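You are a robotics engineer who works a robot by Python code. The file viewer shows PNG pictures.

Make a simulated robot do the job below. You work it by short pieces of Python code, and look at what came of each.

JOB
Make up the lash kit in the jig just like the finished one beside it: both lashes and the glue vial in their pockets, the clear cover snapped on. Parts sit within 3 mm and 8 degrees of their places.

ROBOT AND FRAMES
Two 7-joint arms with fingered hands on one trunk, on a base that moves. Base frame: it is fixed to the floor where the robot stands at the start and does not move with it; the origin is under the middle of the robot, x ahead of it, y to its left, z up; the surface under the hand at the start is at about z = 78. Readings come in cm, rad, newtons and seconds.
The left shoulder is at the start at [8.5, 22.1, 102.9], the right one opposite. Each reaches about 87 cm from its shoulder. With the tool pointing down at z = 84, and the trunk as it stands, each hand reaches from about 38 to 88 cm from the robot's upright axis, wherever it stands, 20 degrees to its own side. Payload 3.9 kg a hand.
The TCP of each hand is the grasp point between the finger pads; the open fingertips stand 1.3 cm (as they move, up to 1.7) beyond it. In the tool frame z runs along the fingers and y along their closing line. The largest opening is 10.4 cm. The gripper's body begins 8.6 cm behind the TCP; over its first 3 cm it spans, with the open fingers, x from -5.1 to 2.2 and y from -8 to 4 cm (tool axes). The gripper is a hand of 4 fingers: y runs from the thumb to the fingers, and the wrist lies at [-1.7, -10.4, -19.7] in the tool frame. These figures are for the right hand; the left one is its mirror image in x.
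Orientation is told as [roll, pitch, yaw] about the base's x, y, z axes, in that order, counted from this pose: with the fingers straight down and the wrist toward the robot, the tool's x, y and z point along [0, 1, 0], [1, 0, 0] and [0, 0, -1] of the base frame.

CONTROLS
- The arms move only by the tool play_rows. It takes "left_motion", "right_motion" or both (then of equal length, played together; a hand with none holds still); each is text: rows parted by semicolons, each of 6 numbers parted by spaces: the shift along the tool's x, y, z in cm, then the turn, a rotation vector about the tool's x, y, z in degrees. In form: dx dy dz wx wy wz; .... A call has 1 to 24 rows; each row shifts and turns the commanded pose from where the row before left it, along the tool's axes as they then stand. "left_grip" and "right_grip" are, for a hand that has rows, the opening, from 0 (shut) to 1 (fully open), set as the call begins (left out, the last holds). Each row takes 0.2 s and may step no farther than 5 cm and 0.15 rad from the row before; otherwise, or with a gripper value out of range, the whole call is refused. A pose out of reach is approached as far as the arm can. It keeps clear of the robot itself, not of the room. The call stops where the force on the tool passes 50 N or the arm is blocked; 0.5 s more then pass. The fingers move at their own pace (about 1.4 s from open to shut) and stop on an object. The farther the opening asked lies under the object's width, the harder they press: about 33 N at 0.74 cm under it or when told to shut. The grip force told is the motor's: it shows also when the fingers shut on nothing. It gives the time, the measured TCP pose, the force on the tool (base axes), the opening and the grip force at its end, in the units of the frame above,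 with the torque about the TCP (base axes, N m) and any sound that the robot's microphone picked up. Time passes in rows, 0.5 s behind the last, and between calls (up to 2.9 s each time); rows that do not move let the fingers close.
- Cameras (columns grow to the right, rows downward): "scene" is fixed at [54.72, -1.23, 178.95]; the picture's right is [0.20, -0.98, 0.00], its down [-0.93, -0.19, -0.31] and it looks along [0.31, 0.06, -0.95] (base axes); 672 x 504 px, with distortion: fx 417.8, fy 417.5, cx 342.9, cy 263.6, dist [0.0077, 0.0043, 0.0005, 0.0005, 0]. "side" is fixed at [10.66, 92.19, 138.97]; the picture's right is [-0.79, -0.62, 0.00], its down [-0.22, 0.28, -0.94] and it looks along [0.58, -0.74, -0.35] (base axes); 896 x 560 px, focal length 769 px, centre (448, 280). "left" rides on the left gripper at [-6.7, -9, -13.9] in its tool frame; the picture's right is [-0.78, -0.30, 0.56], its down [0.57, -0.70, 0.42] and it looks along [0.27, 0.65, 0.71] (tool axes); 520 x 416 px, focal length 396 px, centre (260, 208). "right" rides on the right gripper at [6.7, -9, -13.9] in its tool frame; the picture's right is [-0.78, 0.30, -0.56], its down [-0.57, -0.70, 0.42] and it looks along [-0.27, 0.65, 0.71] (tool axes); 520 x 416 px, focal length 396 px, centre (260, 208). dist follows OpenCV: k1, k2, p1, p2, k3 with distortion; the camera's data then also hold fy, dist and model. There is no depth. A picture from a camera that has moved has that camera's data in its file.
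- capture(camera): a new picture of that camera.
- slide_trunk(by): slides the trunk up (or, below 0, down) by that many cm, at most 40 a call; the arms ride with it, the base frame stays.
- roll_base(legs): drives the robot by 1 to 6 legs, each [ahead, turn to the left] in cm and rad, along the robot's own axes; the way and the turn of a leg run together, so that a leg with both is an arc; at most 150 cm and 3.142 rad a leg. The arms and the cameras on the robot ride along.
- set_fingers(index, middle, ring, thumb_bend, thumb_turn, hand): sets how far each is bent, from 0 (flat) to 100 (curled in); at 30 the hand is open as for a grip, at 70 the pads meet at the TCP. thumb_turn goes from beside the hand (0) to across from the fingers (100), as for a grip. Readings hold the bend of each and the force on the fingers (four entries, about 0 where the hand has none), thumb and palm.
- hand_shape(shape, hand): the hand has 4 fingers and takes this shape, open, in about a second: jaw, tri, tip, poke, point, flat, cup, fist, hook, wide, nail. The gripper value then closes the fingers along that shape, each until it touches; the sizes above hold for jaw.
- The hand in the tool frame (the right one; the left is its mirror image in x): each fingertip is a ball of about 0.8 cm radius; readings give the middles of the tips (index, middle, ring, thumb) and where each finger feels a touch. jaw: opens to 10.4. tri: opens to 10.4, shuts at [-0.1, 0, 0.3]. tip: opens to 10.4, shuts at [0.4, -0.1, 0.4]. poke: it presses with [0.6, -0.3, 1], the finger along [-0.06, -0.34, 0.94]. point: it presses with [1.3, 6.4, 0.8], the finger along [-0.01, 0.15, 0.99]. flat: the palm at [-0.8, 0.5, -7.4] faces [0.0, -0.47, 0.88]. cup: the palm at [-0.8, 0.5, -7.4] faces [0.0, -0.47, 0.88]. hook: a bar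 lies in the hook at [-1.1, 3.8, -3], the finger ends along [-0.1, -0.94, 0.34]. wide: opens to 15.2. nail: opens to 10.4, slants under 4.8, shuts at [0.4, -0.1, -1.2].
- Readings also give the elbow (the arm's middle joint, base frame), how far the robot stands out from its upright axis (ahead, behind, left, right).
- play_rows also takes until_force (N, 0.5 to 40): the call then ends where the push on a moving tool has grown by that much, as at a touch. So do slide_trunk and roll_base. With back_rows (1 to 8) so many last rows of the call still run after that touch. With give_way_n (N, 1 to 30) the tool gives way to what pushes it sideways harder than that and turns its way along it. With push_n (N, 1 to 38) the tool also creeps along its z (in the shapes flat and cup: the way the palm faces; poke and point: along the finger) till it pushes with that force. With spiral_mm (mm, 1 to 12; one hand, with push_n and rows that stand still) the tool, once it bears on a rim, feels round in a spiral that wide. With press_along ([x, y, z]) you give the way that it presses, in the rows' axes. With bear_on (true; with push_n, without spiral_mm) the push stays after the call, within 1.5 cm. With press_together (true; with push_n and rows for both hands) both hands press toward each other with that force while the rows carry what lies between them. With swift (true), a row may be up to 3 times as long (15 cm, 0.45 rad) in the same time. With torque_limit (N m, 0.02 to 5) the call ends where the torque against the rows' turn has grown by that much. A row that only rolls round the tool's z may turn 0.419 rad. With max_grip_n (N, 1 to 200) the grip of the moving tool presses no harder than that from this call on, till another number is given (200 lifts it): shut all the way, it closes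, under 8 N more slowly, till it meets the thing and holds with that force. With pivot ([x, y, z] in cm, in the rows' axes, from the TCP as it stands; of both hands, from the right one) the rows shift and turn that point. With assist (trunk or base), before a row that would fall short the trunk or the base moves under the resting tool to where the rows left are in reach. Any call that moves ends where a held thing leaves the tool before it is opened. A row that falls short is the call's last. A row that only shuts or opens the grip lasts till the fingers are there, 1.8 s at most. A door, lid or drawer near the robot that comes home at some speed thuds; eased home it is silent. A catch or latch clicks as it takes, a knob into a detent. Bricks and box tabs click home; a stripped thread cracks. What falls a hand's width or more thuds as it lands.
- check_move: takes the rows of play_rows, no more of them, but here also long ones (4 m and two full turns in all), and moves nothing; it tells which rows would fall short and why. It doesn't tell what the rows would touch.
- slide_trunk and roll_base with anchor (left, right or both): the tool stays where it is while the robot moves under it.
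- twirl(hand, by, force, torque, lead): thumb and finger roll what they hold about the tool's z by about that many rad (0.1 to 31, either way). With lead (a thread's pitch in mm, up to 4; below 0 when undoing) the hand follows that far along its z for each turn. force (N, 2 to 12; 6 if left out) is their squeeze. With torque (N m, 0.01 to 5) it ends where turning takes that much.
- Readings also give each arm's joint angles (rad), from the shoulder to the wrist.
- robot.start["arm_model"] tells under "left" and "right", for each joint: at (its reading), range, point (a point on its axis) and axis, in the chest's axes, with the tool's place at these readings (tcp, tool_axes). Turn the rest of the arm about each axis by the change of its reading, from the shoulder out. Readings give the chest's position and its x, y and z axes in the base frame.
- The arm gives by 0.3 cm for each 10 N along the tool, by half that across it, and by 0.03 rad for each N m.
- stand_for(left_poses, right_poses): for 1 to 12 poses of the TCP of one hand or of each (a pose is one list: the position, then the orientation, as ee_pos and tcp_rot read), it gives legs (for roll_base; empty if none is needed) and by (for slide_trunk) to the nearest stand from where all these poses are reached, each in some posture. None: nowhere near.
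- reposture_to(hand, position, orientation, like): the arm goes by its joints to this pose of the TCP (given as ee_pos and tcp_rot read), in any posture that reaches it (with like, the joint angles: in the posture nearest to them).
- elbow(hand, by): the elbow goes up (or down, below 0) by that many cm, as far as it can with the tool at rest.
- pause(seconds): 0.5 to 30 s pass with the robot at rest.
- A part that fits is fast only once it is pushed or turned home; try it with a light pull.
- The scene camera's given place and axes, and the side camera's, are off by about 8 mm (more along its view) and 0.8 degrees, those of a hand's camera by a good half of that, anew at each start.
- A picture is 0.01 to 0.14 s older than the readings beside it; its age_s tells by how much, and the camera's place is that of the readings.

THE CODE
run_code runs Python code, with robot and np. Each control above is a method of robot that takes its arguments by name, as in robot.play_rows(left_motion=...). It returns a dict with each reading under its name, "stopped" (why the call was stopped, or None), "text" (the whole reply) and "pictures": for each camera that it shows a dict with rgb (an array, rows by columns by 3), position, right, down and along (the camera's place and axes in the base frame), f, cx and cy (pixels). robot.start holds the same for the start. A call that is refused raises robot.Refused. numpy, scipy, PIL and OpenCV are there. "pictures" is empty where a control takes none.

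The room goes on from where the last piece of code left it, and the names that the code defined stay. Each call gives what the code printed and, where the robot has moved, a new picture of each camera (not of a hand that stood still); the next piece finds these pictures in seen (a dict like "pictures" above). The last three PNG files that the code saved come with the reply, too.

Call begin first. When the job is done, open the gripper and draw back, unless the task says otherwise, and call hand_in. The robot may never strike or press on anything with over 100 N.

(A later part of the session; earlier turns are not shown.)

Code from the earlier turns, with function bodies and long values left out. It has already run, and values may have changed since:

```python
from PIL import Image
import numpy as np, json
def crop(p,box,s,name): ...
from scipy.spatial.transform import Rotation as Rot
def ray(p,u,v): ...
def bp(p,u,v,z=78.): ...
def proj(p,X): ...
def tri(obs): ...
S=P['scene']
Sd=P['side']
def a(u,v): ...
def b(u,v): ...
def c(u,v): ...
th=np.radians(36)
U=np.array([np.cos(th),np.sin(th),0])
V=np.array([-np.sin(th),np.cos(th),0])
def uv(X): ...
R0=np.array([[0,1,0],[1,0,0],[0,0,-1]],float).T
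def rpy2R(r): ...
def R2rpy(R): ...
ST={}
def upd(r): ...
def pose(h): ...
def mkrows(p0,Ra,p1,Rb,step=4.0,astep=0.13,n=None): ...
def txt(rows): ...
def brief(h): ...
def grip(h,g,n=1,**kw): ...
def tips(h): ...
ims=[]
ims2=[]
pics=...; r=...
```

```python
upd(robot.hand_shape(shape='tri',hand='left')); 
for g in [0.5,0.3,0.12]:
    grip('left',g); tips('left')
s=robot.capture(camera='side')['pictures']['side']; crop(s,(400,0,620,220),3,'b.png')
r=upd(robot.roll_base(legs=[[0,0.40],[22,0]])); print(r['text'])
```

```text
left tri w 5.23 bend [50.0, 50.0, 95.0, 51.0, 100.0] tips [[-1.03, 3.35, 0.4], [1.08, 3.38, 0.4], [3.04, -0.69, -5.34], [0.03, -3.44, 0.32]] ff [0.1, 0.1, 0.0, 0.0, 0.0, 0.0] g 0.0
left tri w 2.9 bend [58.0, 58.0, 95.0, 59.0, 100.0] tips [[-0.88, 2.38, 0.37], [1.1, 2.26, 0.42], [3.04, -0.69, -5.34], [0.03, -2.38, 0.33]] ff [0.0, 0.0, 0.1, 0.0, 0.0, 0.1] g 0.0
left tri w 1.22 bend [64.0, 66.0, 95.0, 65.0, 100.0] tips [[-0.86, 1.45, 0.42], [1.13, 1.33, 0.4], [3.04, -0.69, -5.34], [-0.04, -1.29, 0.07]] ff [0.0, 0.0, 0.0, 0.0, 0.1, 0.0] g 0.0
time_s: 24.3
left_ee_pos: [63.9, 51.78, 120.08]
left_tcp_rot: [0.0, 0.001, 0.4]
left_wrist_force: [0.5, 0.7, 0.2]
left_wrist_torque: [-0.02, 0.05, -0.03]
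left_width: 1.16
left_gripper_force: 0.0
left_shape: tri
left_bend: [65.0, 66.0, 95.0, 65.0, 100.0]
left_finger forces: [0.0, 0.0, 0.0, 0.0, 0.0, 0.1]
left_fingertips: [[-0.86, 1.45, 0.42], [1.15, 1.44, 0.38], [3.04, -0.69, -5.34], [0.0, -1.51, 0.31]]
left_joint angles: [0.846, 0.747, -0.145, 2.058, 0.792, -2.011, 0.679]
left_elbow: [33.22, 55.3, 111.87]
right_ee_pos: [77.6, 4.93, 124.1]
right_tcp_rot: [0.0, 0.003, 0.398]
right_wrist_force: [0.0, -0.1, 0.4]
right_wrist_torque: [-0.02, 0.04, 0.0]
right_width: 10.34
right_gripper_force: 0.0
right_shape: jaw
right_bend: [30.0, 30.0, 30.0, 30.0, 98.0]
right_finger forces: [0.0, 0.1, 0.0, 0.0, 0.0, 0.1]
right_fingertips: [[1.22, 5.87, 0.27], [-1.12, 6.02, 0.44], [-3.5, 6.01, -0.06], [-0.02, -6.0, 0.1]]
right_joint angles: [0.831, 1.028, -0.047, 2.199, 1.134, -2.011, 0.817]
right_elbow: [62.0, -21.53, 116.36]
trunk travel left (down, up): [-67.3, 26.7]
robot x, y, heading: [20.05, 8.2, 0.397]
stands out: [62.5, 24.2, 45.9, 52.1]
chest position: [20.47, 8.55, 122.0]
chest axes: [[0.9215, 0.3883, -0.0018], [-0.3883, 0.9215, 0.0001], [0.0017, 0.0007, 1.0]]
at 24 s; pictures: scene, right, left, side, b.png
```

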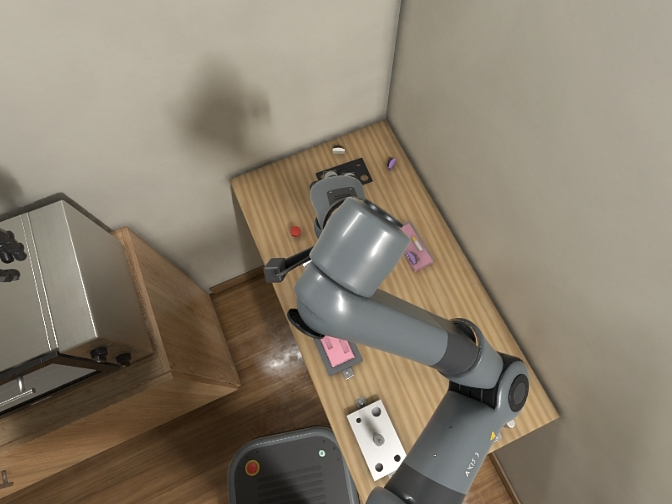

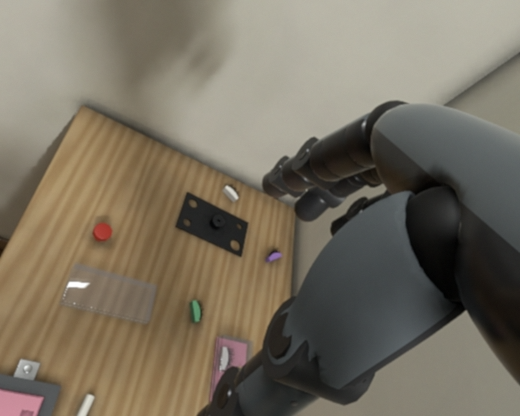

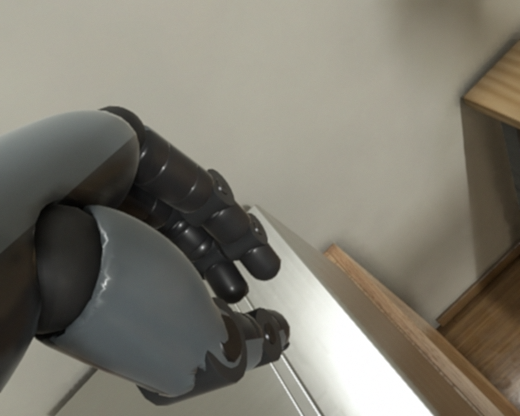

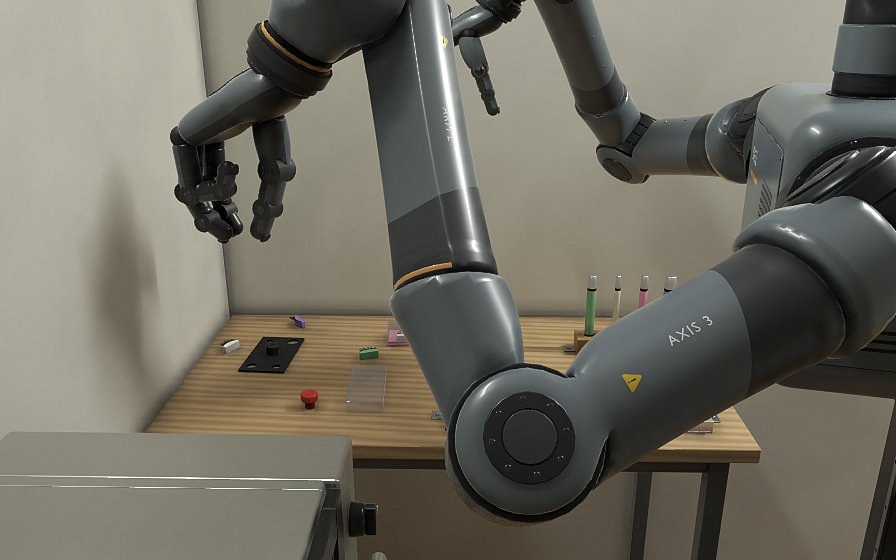

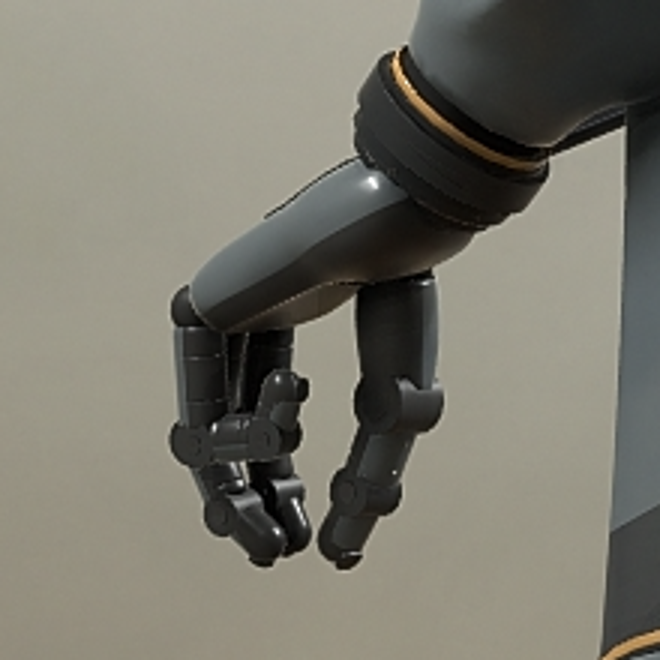

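```python
crop(seen['scene'],(180,360,400,504),5,'a.png')
bx,by,bh=ST['robot x, y, heading']
def tob(X):
    d=X[:2]-[bx,by]; return np.array([d[0]*np.cos(bh)+d[1]*np.sin(bh),-d[0]*np.sin(bh)+d[1]*np.cos(bh)])
for z in (5,15,25):
    print(z,[tob(bp(S,*p,z)) for p in [(229,490),(229,470),(236,452),(250,440),(290,431),(322,426),(333,430),(352,485)]])
print(uv(np.array([bx,by,0])))
```

```text
5 [array([ 6.27, 25.33]), array([12.94, 24.61]), array([18.58, 21.34]), array([21.72, 15.59]), array([21.9 ,  0.03]), array([ 21.27, -12.42]), array([ 19.02, -16.34]), array([ -0.99, -19.73])]
15 [array([ 7.54, 22.6 ]), array([13.82, 21.93]), array([19.14, 18.84]), array([22.1 , 13.43]), array([22.27, -1.24]), array([ 21.67, -12.98]), array([ 19.56, -16.67]), array([  0.69, -19.87])]
25 [array([ 8.81, 19.88]), array([14.71, 19.24]), array([19.7 , 16.34]), array([22.48, 11.26]), array([22.64, -2.51]), array([ 22.08, -13.54]), array([ 20.09, -17.  ]), array([  2.38, -20.  ])]
[21.04 -5.15  0.  ]
at 24 s; pictures: a.png
```

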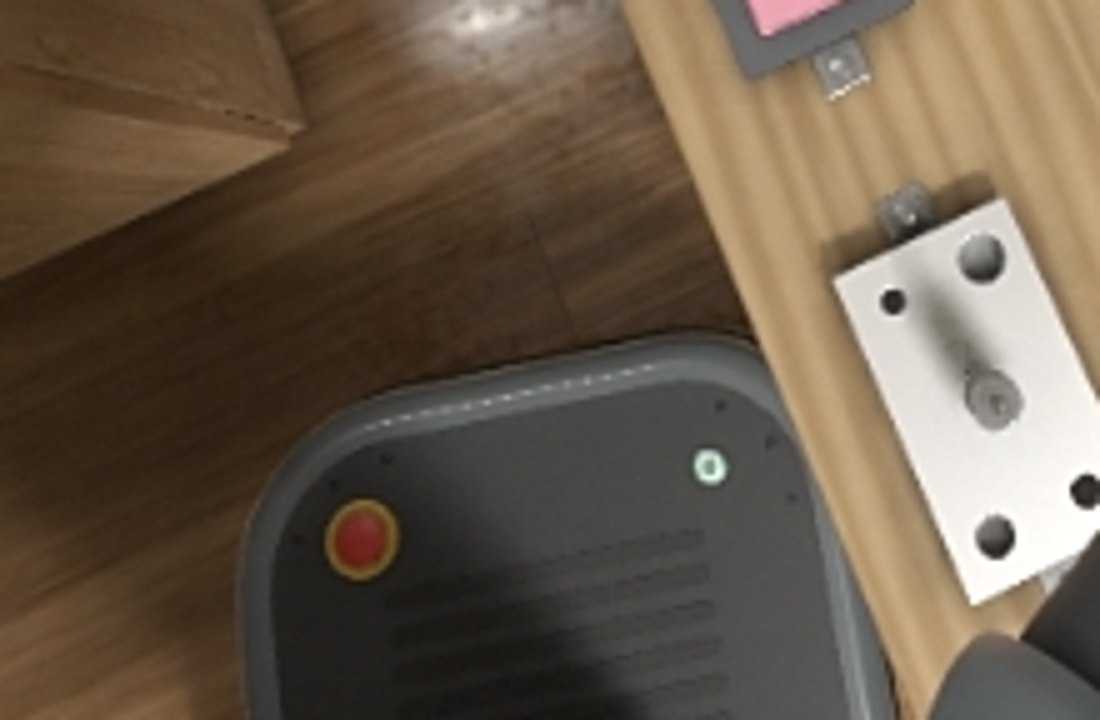

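```python
def camtool(h,p):
    pos,R=pose(h)
    C=np.array([p['right'],p['down'],p['along']]).T
    return R.T@(np.array(p['position'])-pos), R.T@C
CT={}
for h in('left','right'):
    CT[h]=camtool(h,seen[h]); print(h,CT[h][0],'\n',np.round(CT[h][1],4).tolist())
def W(u,v,z): return U*u+V*v+np.array([0,0,z])
def Rt(yaw,tilt=0,roll=0):
    # yaw in table frame (deg); tilt>0: fingers point outward (along +y); roll about hand y heading
    return (Rot.from_euler('z',np.radians(yaw)+th)*Rot.from_euler('y',-np.radians(tilt))*Rot.from_euler('x',np.radians(roll))).as_matrix()@R0
def lookpose(h,X,R,px,dist):
    c,C=CT[h]; d=C@np.array([(px[0]-260)/395.6,(px[1]-208)/395.6,1]); d/=np.linalg.norm(d)
    return X-R@(c+d*dist)
def goto(h,p,R,step=4.0,astep=0.13,check=False,quiet=False,**kw):
    p0,Ra=pose(h); rows=mkrows(p0,Ra,np.array(p,float),R,step,astep)
    if check:
        r=robot.check_move(**{h+'_motion':txt(mkrows(p0,Ra,np.array(p,float),R,n=min(24,len(rows))))}); print(r['text']); return r
    for i in range(0,len(rows),24):
        r=upd(robot.play_rows(**{h+'_motion':txt(rows[i:i+24])},**kw))
        if r['stopped']: break
    if not quiet: brief(h)
    return r
SH=[]
def shot(h,name=None,s=2):
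    r=upd(robot.capture(camera=h)); p=dict(r['pictures'][h]); p['h']=h; p['pose']=pose(h); p['base']=ST['robot x, y, heading']; p['tips']=ST[h+'_fingertips']; SH.append(p)
    if name: crop(p,(0,0,520,416),s,name)
    print('shot',len(SH)-1)
    return p
upd(robot.hand_shape(shape='tri',hand='right')); grip('right',0.3)
R=Rt(-20); X=W(71,-65,78.5)
for px in [(130,230),(110,300)]:
    p=lookpose('right',X,R,px,28); print(uv(p)); goto('right',p,R,check=True)
```

```text
left [ -6.49  -9.1  -14.  ] 
 [[-0.7744, 0.5751, 0.2636], [-0.2997, -0.7006, 0.6475], [0.5571, 0.4226, 0.715]]
right [  6.77  -8.97 -13.97] 
 [[-0.7752, -0.5737, -0.2647], [0.2963, -0.7002, 0.6496], [-0.558, 0.4251, 0.7127]]
[ 64.68 -68.72  88.96]
every row is in reach
right fingertips at the last pose, as now bent (base frame): [[94.6, -16.1, 88.6], [95.2, -18.0, 88.6], [92.9, -20.6, 94.4], [90.6, -18.1, 88.8]]
[ 69.02 -68.64  90.7 ]
every row is in reach
right fingertips at the last pose, as now bent (base frame): [[98.1, -13.4, 90.4], [98.7, -15.3, 90.4], [96.4, -18.0, 96.2], [94.1, -15.5, 90.5]]
at 27 s; pictures: scene, right, side
```

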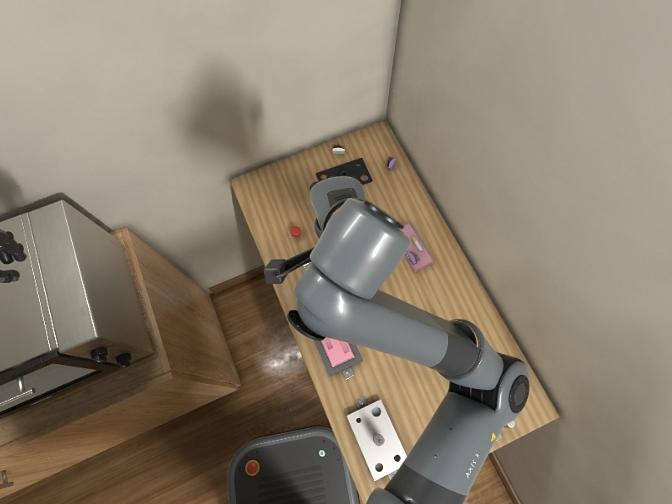

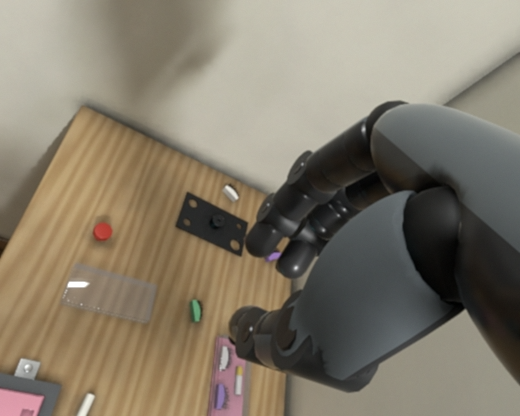

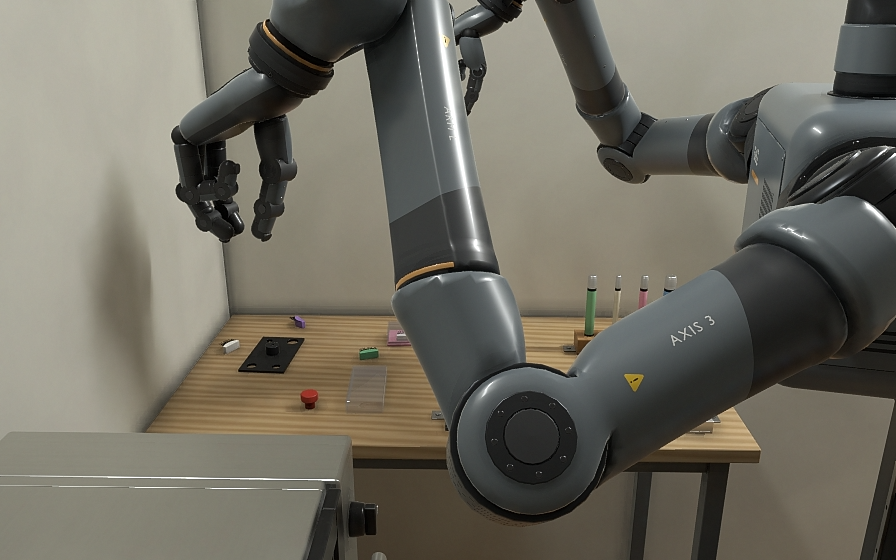

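```python
WALLU,WALLV=109.0,-76.5
HS=[(2,6,-1,1),(-4,5.5,-1,1),(1.5,4.5,-4,1.1),(-4,3.3,-4,1.1),(1.4,3,-8.5,1.1),(-4,3,-8.5,1.1),(0,-5,-4,1.3),(0,-4,-9,2),(-1.7,-4.5,-12,4),(-1.7,-7.1,-15.3,4.5),(-1.7,-10.4,-19.7,5.5),(6.7,-9,-13.9,2.5)]
def clr(h,p,R):
    m=np.array([-1 if h=='left' else 1,1,1])
    pts=np.array([uv(p+R@(np.array(s[:3])*m)) for s in HS]); r=np.array([s[3] for s in HS])
    return 'clear left wall %.1f back wall %.1f'%((WALLU-pts[:,0]-r).min(),(pts[:,1]-r-WALLV).min())
X=W(71,-65,78.5)
R=Rt(-55); p=lookpose('right',X,R,(130,215),27); print(uv(p),clr('right',p,R))
goto('right',p,R,check=True)
goto('right',p+[0,0,10],R)
```

```text
[ 63.08 -64.59  87.7 ] clear left wall 39.8 back wall 4.1
every row is in reach
right fingertips at the last pose, as now bent (base frame): [[91.4, -15.0, 87.4], [90.8, -16.9, 87.4], [87.4, -17.8, 93.2], [86.9, -14.4, 87.6]]
right pos [ 88.85 -15.08  97.71] uv [ 63.02 -64.42  97.71] rpy° [  0.     0.11 -19.02] F [-0.3, -0.2, 0.4] w 3.17 g 0.0 elb uv [ 21.61 -55.14 110.91] stop None
at 29 s; pictures: scene, right, side
```

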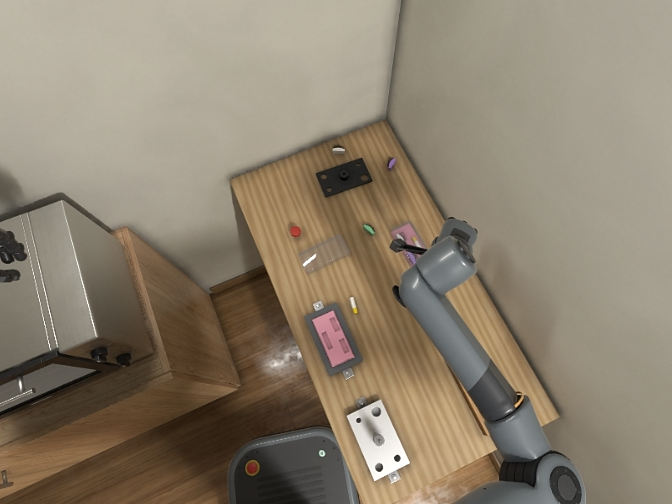

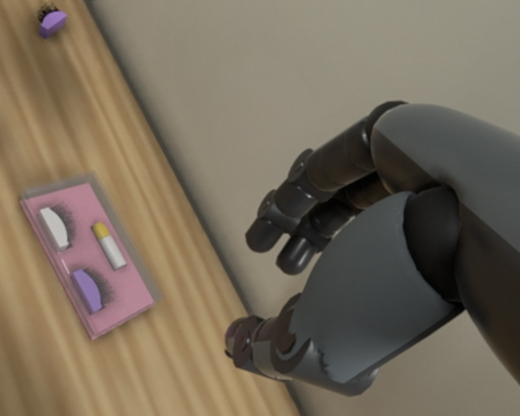

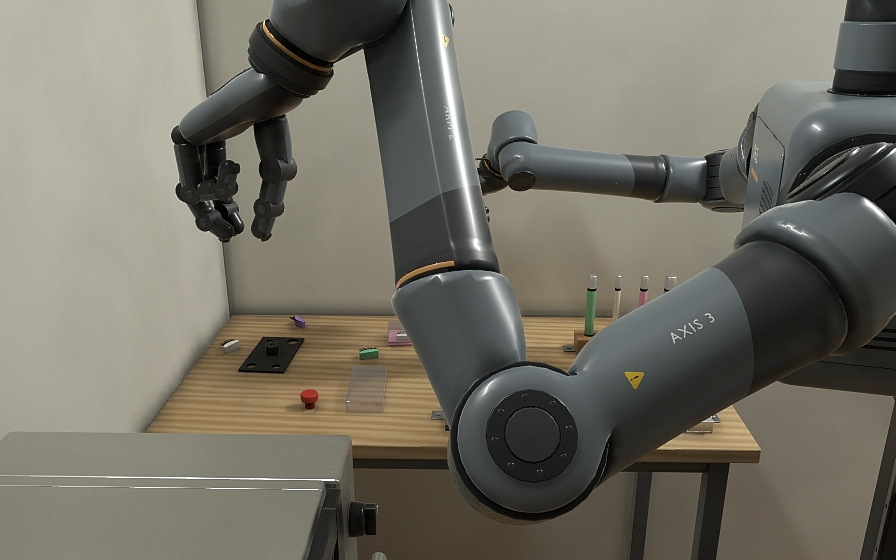

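```python
shot('right')
goto('right',W(64,-64,85.5),R)
p=shot('right'); crop(p,(0,90,260,370),4,'a.png')
```

```text
shot 0
right pos [ 89.66 -14.31  85.51] uv [ 64.13 -64.28  85.51] rpy° [ -0.11   0.11 -18.91] F [0.2, 0.2, 0.3] w 3.17 g 0.1 elb uv [ 22.09 -52.81 106.31] stop None
shot 1
at 31 s; pictures: scene, right, side, a.png
```

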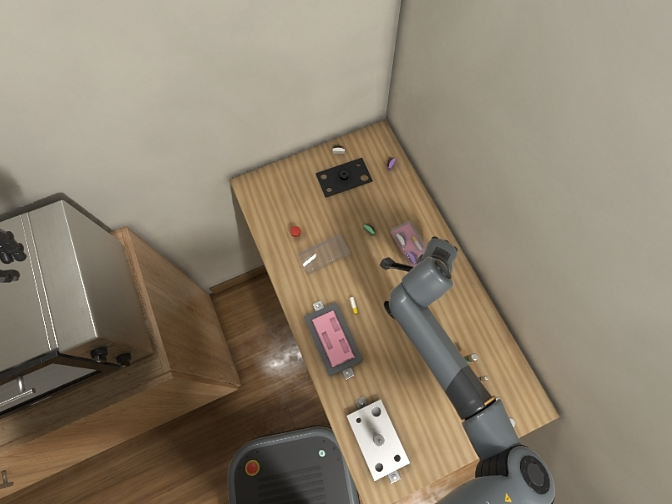

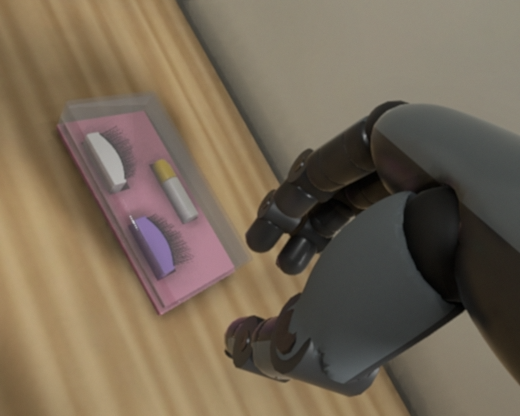

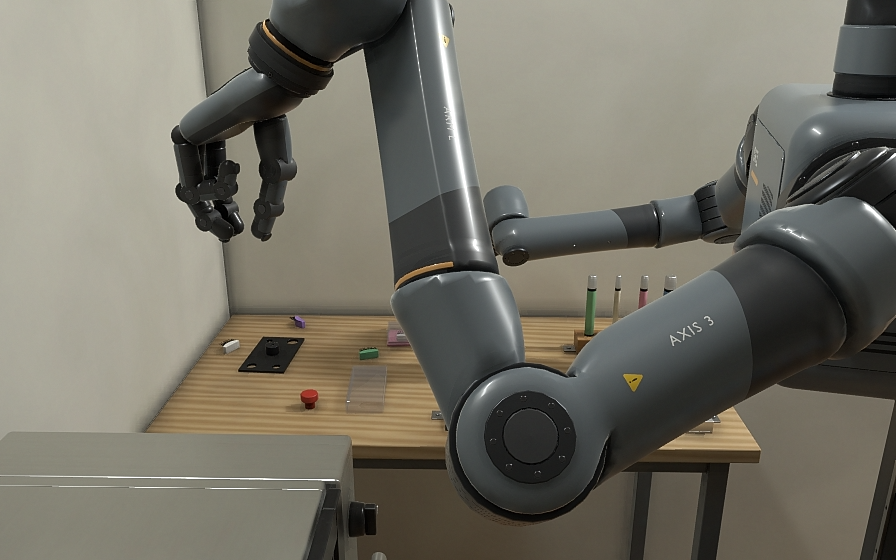

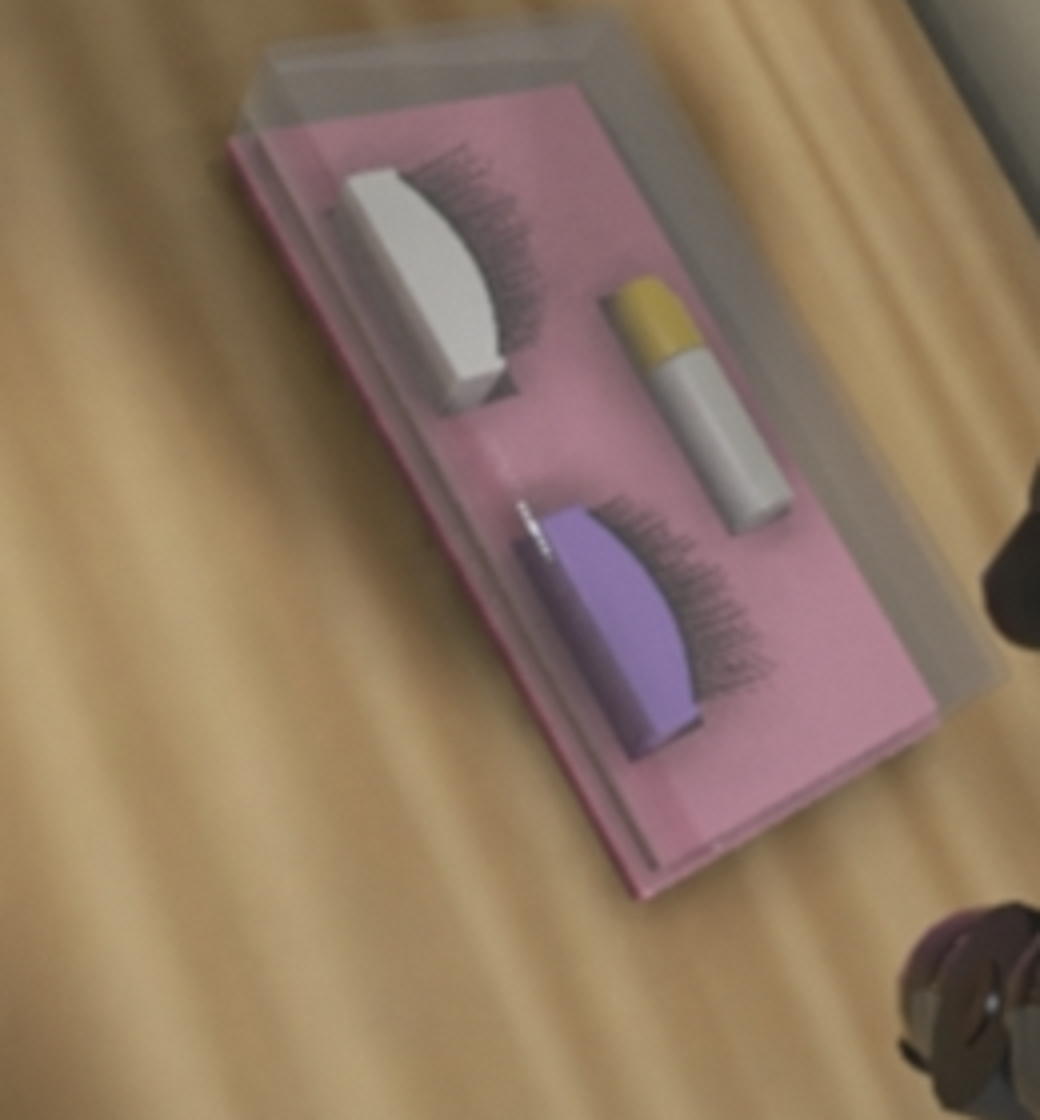

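```python
X=W(58,-39,79)
goto('right',W(62,-60,90),R)
for i,(yaw,px,d) in enumerate([(-55,(130,230),26),(-10,(130,250),26),(-90,(130,200),26)]):
    R=Rt(yaw); p=lookpose('right',X,R,px,d); print(uv(p),clr('right',p,R))
    goto('right',p,R,check=True)
    if i<2:
        goto('right',p,R); s=shot('right'); crop(s,(0,60,300,416),3.3,'ab'[i]+'.png')
```

```text
right pos [ 85.4  -11.97  90.04] uv [ 62.05 -59.88  90.04] rpy° [  0.17  -0.34 -18.96] F [-0.4, 0.3, 0.4] w 3.17 g 0.0 elb uv [ 19.72 -53.24 107.49] stop None
[ 51.18 -39.26  87.71] clear left wall 51.7 back wall 29.4
every row is in reach
right fingertips at the last pose, as now bent (base frame): [[67.0, -1.6, 87.3], [66.3, -3.5, 87.3], [62.8, -4.3, 93.1], [62.1, -0.9, 87.4]]
right pos [64.54 -1.72 87.72] uv [ 51.2  -39.33  87.72] rpy° [  0.06  -0.11 -18.91] F [-0.6, -0.3, -0.2] w 3.17 g 0.2 elb uv [ 14.15 -49.46 103.92] stop None
shot 2
[ 54.39 -43.47  88.16] clear left wall 47.4 back wall 27.1
every row is in reach
right fingertips at the last pose, as now bent (base frame): [[71.2, -1.3, 87.7], [72.1, -3.1, 87.7], [70.1, -6.2, 93.5], [67.2, -4.3, 87.8]]
right pos [69.53 -3.21 87.95] uv [ 54.36 -43.47  87.95] rpy° [ 0.11  0.34 25.84] F [0.5, 0.5, 0.4] w 3.17 g 0.0 elb uv [ 11.1  -53.57 114.19] stop None
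shot 3
[ 51.19 -33.98  86.94] clear left wall 48.6 back wall 35.5
every row is in reach
right fingertips at the last pose, as now bent (base frame): [[63.4, 1.2, 86.7], [61.8, 0.1, 86.7], [58.4, 1.4, 92.5], [59.8, 4.7, 86.8]]
at 35 s; pictures: scene, right, side, a.png, b.png
```

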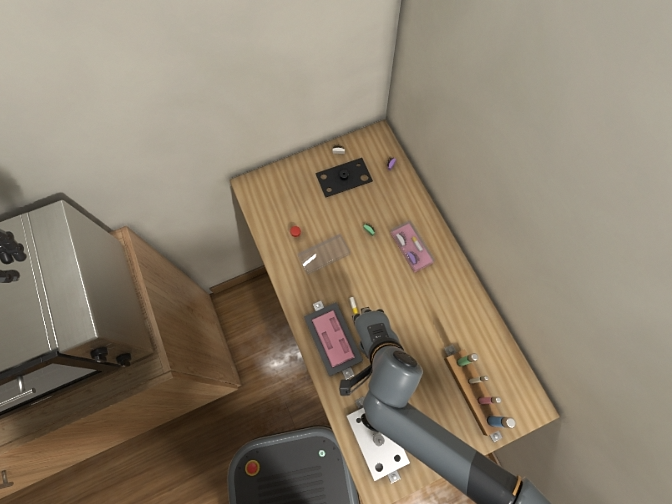

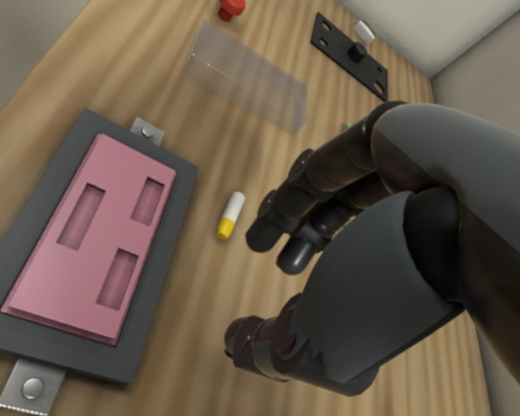

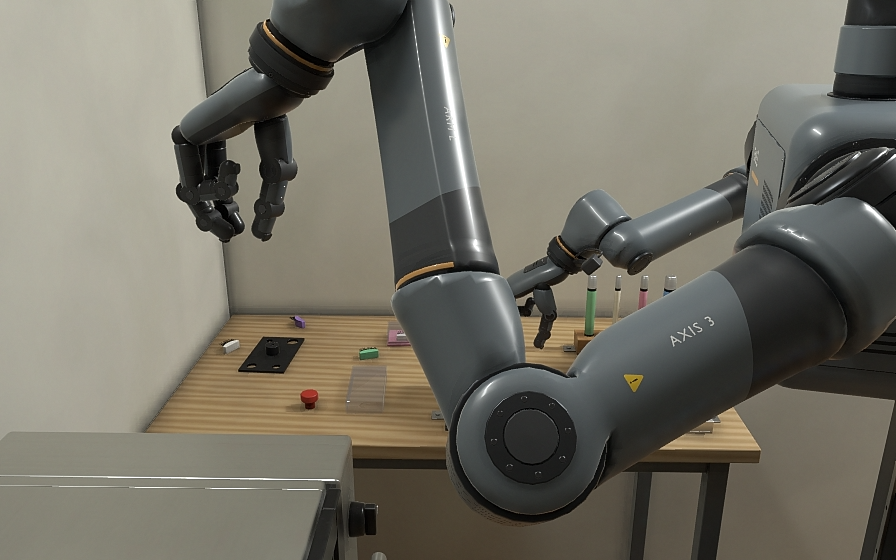

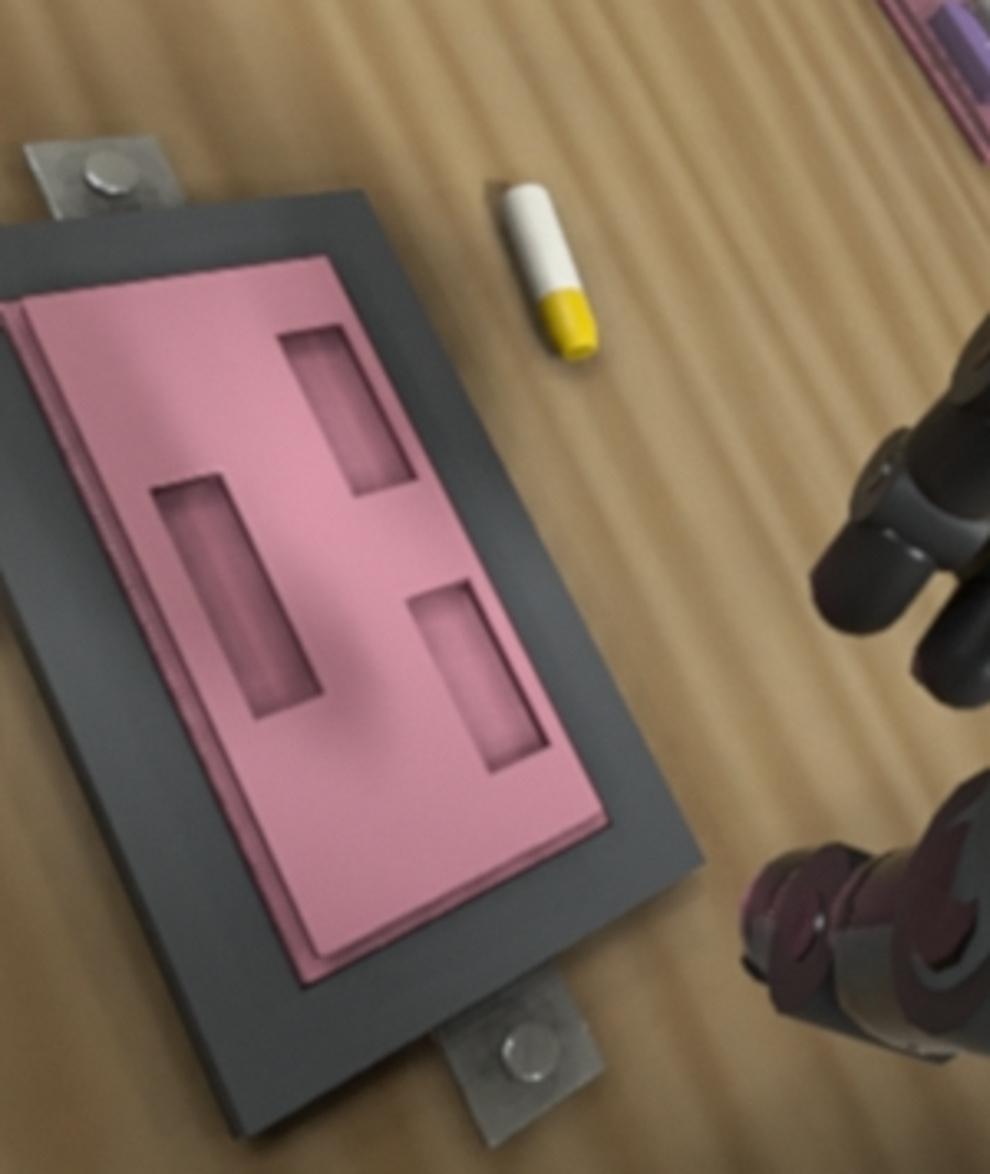

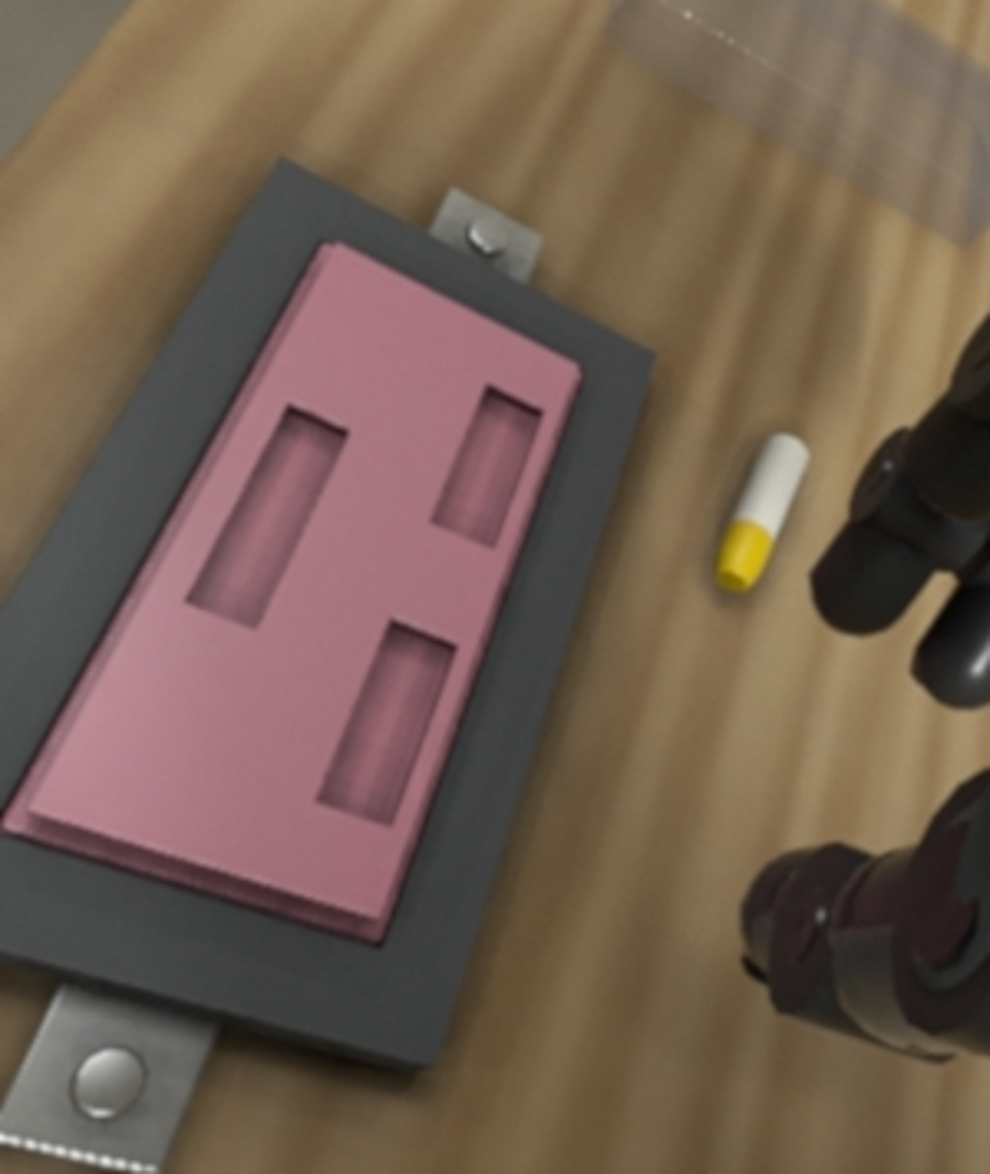

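```python
X=W(58,-38,79)
for i,(yaw,tilt,roll,px,d) in enumerate([(25,0,0,(150,200),28),(-35,-15,0,(140,260),27),(-95,0,0,(140,190),28),(-70,15,0,(150,150),32),(-60,-10,15,(120,280),27)]):
    R=Rt(yaw,tilt,roll); p=lookpose('right',X,R,px,d); print(uv(p),clr('right',p,R))
    if p[2]<86.5: print('low'); p[2]=86.5
    t=robot.check_move(right_motion=txt(mkrows(*pose('right'),p,R)))['text']
    if t.startswith('every'):
        goto('right',p,R); s=shot('right')
    else: print(t)
Image.fromarray(np.vstack([np.hstack([SH[-5]['rgb'],SH[-4]['rgb'],SH[-3]['rgb']]),np.hstack([SH[-2]['rgb'],SH[-1]['rgb'],SH[-1]['rgb']*0])])).save('a.png')
```

```text
[ 54.35 -46.05  88.2 ] clear left wall 47.0 back wall 19.0
right pos [70.95 -5.24 88.27] uv [ 54.32 -45.94  88.27] rpy° [-0.17 -0.17 61.25] F [0.2, 0.7, 0.1] w 3.17 g 0.1 elb uv [ 18.46 -55.6  130.25] stop None
shot 4
[ 55.4  -41.16  89.51] clear left wall 46.5 back wall 27.9
right pos [68.99 -0.67 89.69] uv [ 55.42 -41.09  89.69] rpy° [ 0.06 15.24  0.97] F [-1.1, 0.5, 0.2] w 3.17 g 0.1 elb uv [ 29.2  -52.4  136.25] stop None
shot 5
[ 51.95 -30.57  88.12] clear left wall 47.1 back wall 38.8
right hand would fall short: row 5, 6, 7, 8, 9 (row 5: joint 1, 2, 4 at its end (1 is at the shoulder); short by 0.8 cm and 0.07 rad; another posture of the arm reaches the last pose; with assist the robot looks for a place from which the rows are in reach)
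right fingertips at the last pose, as now bent (base frame): [[62.1, 4.1, 87.6], [60.3, 3.1, 87.6], [57.1, 4.8, 93.4], [58.8, 7.9, 87.7]]
[ 45.91 -27.67  86.28] clear left wall 58.3 back wall 41.7
low
right hand would fall short: row 2, 3, 4, 5, 6, 7 (row 2: joint 1, 4 at its end (1 is at the shoulder); short by 0.6 cm and 0.035 rad; another posture of the arm reaches the last pose; with assist the robot looks for a place from which the rows are in reach)
right fingertips at the last pose, as now bent (base frame): [[55.9, 3.9, 86.6], [54.8, 2.3, 86.6], [50.0, 3.2, 91.4], [51.5, 5.8, 85.4]]
[ 51.97 -41.63  88.42] clear left wall 51.5 back wall 27.1
right pos [66.55 -3.1  88.38] uv [ 52.02 -41.63  88.38] rpy° [ 14.95   9.51 -24.12] F [-0.9, 0.3, 1.2] w 3.17 g 0.0 elb uv [ 22.98 -54.97 132.72] stop None
shot 6
at 40 s; pictures: scene, right, side, a.png
```

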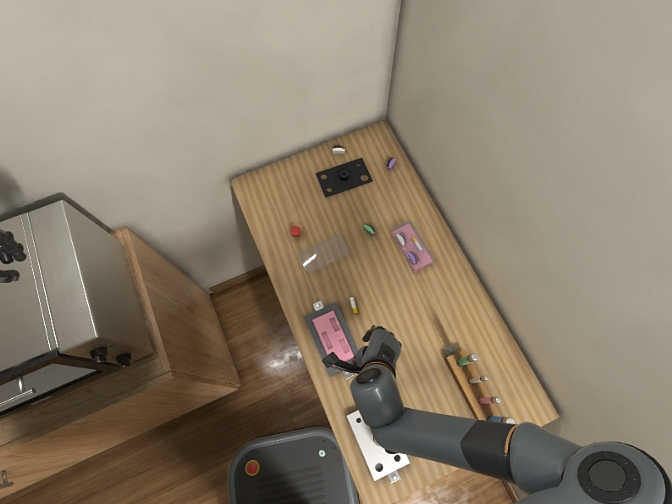

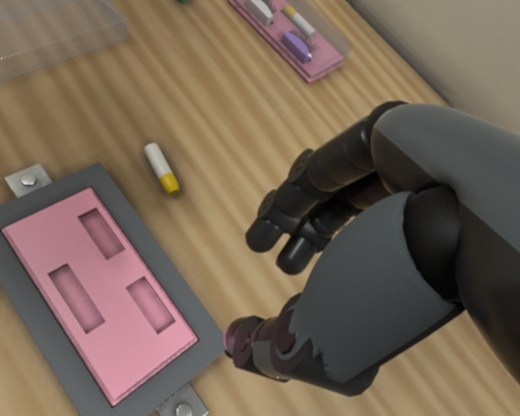

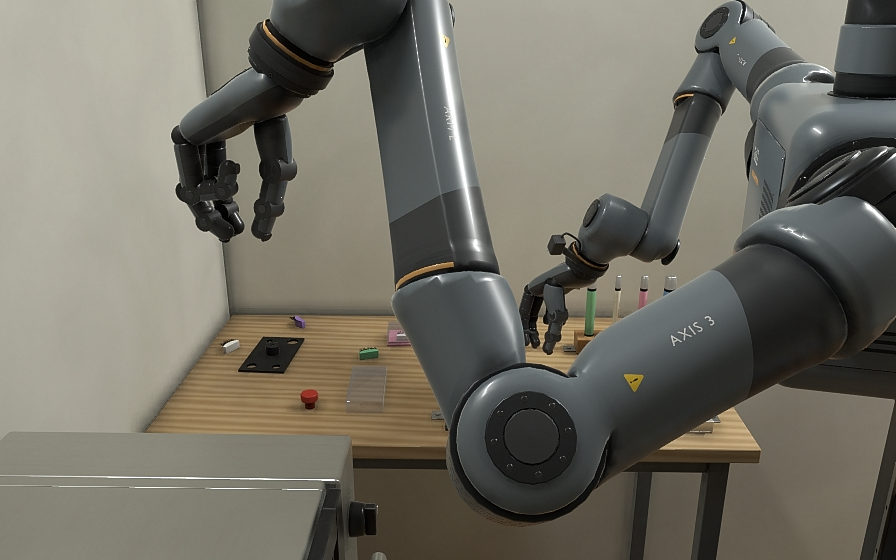

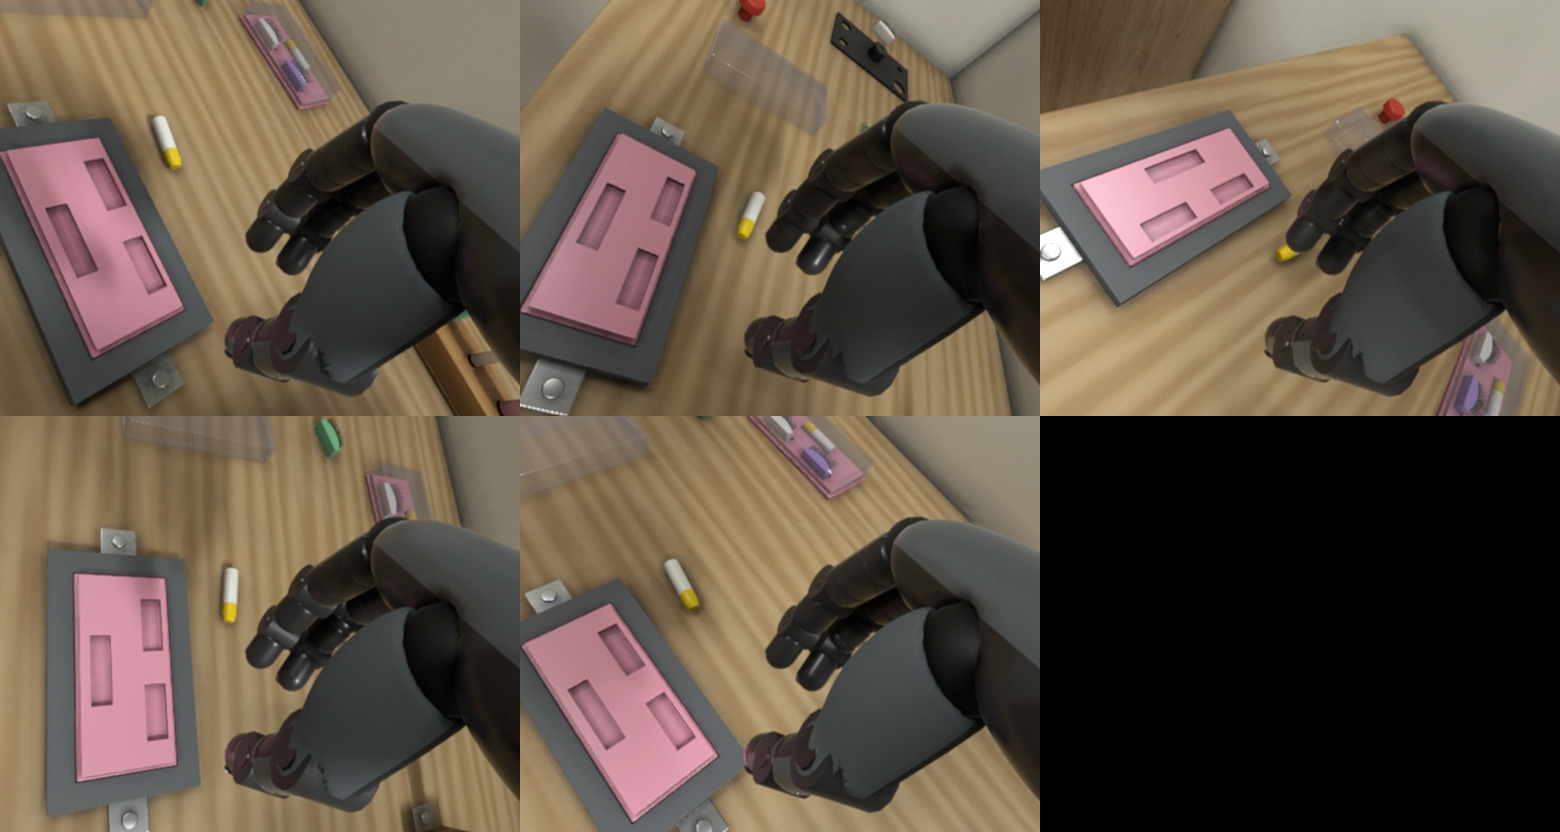

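```python
names=['a.png','b.png','c.png']
for i,(X,yaw,tilt,roll,px,d) in enumerate([(W(78.7,-43.6,79),-50,0,0,(130,240),26),(W(78.7,-43.6,79),-5,10,0,(140,230),26),(W(80.5,-57,78.6),-45,0,0,(170,240),22)]):
    R=Rt(yaw,tilt,roll); p=lookpose('right',X,R,px,d); print(uv(p),clr('right',p,R))
    if p[2]<84: print('low'); p[2]=84
    t=robot.check_move(right_motion=txt(mkrows(*pose('right'),p,R)))['text']
    if t.startswith('every'):
        goto('right',p,R); s=shot('right'); crop(s,(0,60,300,416),3,names[i])
    else: print(t)
```

```text
[ 72.5  -44.57  87.94] clear left wall 30.1 back wall 24.1
right hand would fall short: row 4, 5, 6 (row 4: joint 1, 2 at its end (1 is at the shoulder); short by 2.0 cm and 0.035 rad; another posture of the arm reaches the last pose; with assist the robot looks for a place from which the rows are in reach)
right fingertips at the last pose, as now bent (base frame): [[87.4, 6.7, 87.4], [86.9, 4.8, 87.4], [83.5, 3.7, 93.2], [82.4, 7.0, 87.5]]
[ 72.87 -48.35  86.71] clear left wall 29.2 back wall 22.1
right hand would fall short: row 7, 8, 9 (row 7: joint 1, 2 at its end (1 is at the shoulder); short by 2.3 cm and 0.105 rad; another posture of the arm reaches the last pose; with assist the robot looks for a place from which the rows are in reach)
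right fingertips at the last pose, as now bent (base frame): [[89.0, 5.6, 86.6], [90.0, 3.9, 86.6], [87.5, 0.2, 91.7], [85.3, 2.4, 85.8]]
[ 76.14 -58.14  83.32] clear left wall 26.2 back wall 10.6
low
right hand would fall short: row 5, 6, 7, 8 (row 5: joint 1, 2 at its end (1 is at the shoulder); short by 3.8 cm and 0.052 rad; another posture of the arm reaches the last pose; with assist the robot looks for a place from which the rows are in reach)
right fingertips at the last pose, as now bent (base frame): [[98.3, -1.9, 83.4], [97.9, -3.8, 83.4], [94.6, -5.2, 89.2], [93.3, -2.0, 83.5]]
at 40 s; pictures: scene, side
```

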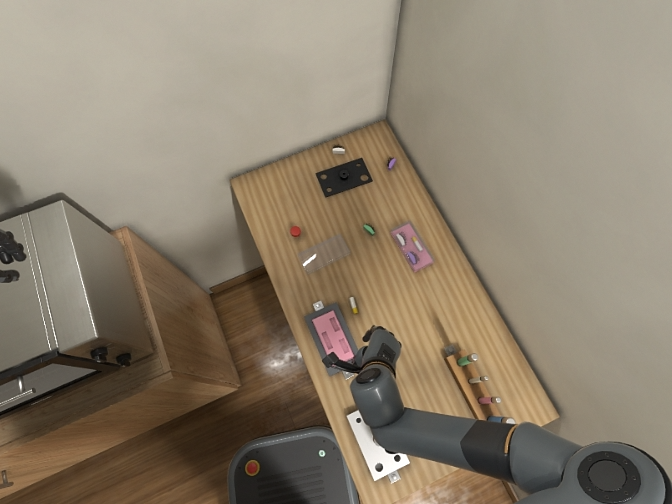

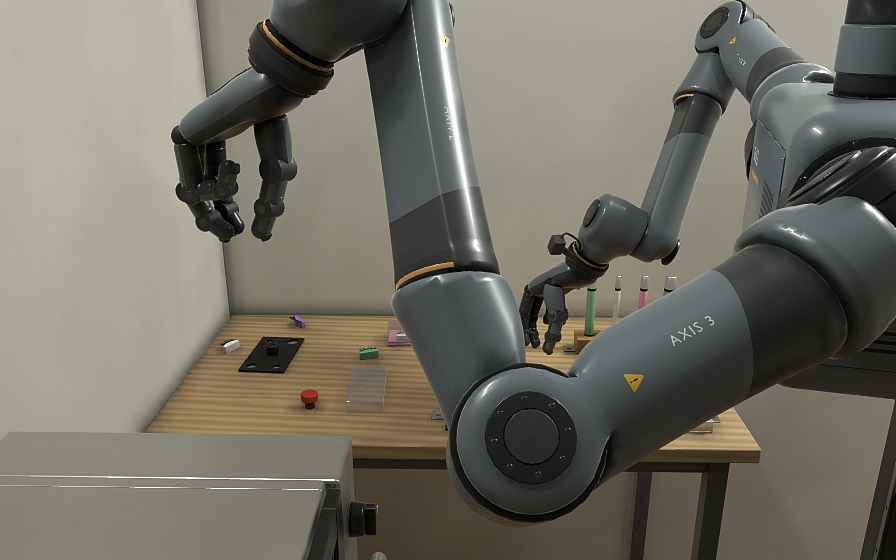

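```python
AM=robot.start['arm_model']
def chest():
    return np.array(ST['chest position'],float), np.array(ST['chest axes'],float).T
def fk(h,q,ch=None):
    m=AM[h]; R=np.eye(3); t=np.zeros(3); pts=[];axs=[]
    for i in range(7):
        a=np.array(m['axis'][i]); a=a/np.linalg.norm(a); p=np.array(m['point'][i])
        pts.append(R@p+t); axs.append(R@a)
        Ri=Rot.from_rotvec(a*(q[i]-m['at'][i])).as_matrix()
        t=t+R@(p-Ri@p); R=R@Ri
    tcp=R@np.array(m['tcp'])+t; Rt_=R@np.array(m['tool_axes']).T
    cp,cR=ch if ch is not None else chest()
    return cp+cR@tcp, cR@Rt_, np.array(pts)@cR.T+cp, np.array(axs)@cR.T
for h in('left','right'):
    q=ST[h+'_joint angles']; t,Rr,pts,_=fk(h,q); print(h,q,t-pose(h)[0],np.degrees(Rot.from_matrix(Rr.T@pose(h)[1]).as_rotvec()),pts[3]-ST[h+'_elbow']); print(np.array([uv(x) for x in pts]))
def ik(h,p,R,q0,ch=None,it=100):
    q=np.array(q0,float); rg=np.array(AM[h]['range'])
    for k in range(it):
        t,Rr,pts,ax=fk(h,q,ch)
        e=np.r_[(p-t)/30,Rot.from_matrix(R@Rr.T).as_rotvec()]
        if np.linalg.norm(e)<2e-4: break
        J=np.vstack([np.cross(ax,t-pts).T/30,ax.T])
        for _ in range(3):
            dq=J.T@np.linalg.solve(J@J.T+2e-3*np.eye(6),e)
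            bad=((q<=rg[:,0]+.02)&(dq<0))|((q>=rg[:,1]-.02)&(dq>0))
            if not bad.any(): break
            J[:,bad]=0
        dq*=min(1,0.3/np.abs(dq).max())
        q=np.clip(q+dq,rg[:,0]+.02,rg[:,1]-.02)
    return q,np.linalg.norm(e)
def sols(h,p,R,ch=None,n=40,seed=0):
    rg=np.array(AM[h]['range']); rs=np.random.RandomState(seed); out=[]
    for i in range(n):
        q,e=ik(h,p,R,rg[:,0]+rs.rand(7)*(rg[:,1]-rg[:,0]),ch,60)
        if e<1e-3: out.append((q,np.minimum(q-rg[:,0],rg[:,1]-q).min(),uv(fk(h,q,ch)[2][3])))
    return sorted(out,key=lambda s:-s[2][2])
for q,m,e in sols('right',*pose('right')): print(q,'%.2f'%m,e)
```

```text
left [0.846, 0.747, -0.145, 2.058, 0.794, -2.012, 0.679] [-0.05  0.   -0.04] [-0.14 -0.02 -0.02] [ 0.1  -0.06 -0.04]
[[ 31.77   8.46 122.03]
 [ 34.8   14.67 122.68]
 [ 41.67  18.32 118.84]
 [ 59.5   25.39 111.73]
 [ 64.26  19.04 119.77]
 [ 72.27   8.55 139.8 ]
 [ 75.48   7.79 135.4 ]]
right [-1.019, 2.11, 0.183, 2.51, 0.298, -0.881, 2.653] [ 0.   -0.06  0.01] [-0.12 -0.02 -0.01] [ 0.15  0.15 -0.17]
[[ 24.78 -21.45 122.04]
 [ 21.55 -27.54 122.98]
 [ 21.5  -35.47 126.5 ]
 [ 23.19 -54.94 132.55]
 [ 28.6  -51.39 123.29]
 [ 42.58 -38.77 108.44]
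 [ 44.84 -40.43 103.69]]
[ 1.92  1.72 -2.48  2.4  -2.46  0.9  -0.85] 0.09 [ 25.45 -55.74 132.92]
[ 2.81  2.13  2.54  2.49  0.16 -1.04  2.29] 0.02 [ 16.85 -55.35 124.94]
[-0.25  1.63 -0.15  2.37 -2.37  1.09 -1.23] 0.14 [ 17.09 -56.6  122.94]
[-0.44  1.14  0.11  2.38 -2.51  1.31 -1.62] 0.13 [ 11.04 -52.25 110.95]
[-0.46  0.89  0.17  2.39 -2.6   1.4  -1.82] 0.12 [  9.5  -47.93 105.46]
[-0.46  0.67  0.21  2.41 -2.69  1.46 -1.99] 0.10 [  9.11 -43.43 101.49]
[-0.46  0.32  0.28  2.44 -2.84  1.53 -2.29] 0.02 [ 10.26 -34.84  96.71]
[-0.37 -0.38 -0.03  2.43 -0.4  -1.49  0.53] 0.02 [ 19.7  -16.08  95.81]
[-0.38 -0.37 -0.04  2.43 -0.39 -1.5   0.54] 0.03 [ 19.56 -16.27  95.74]
[-0.38 -0.36 -0.04  2.43 -0.39 -1.5   0.55] 0.04 [ 19.37 -16.5   95.66]
[-0.38 -0.35 -0.04  2.43 -0.38 -1.5   0.56] 0.05 [ 19.14 -16.81  95.56]
[-0.38 -0.34 -0.05  2.43 -0.38 -1.5   0.57] 0.06 [ 18.99 -16.99  95.5 ]
at 40 s; pictures: none, as the robot has not moved
```

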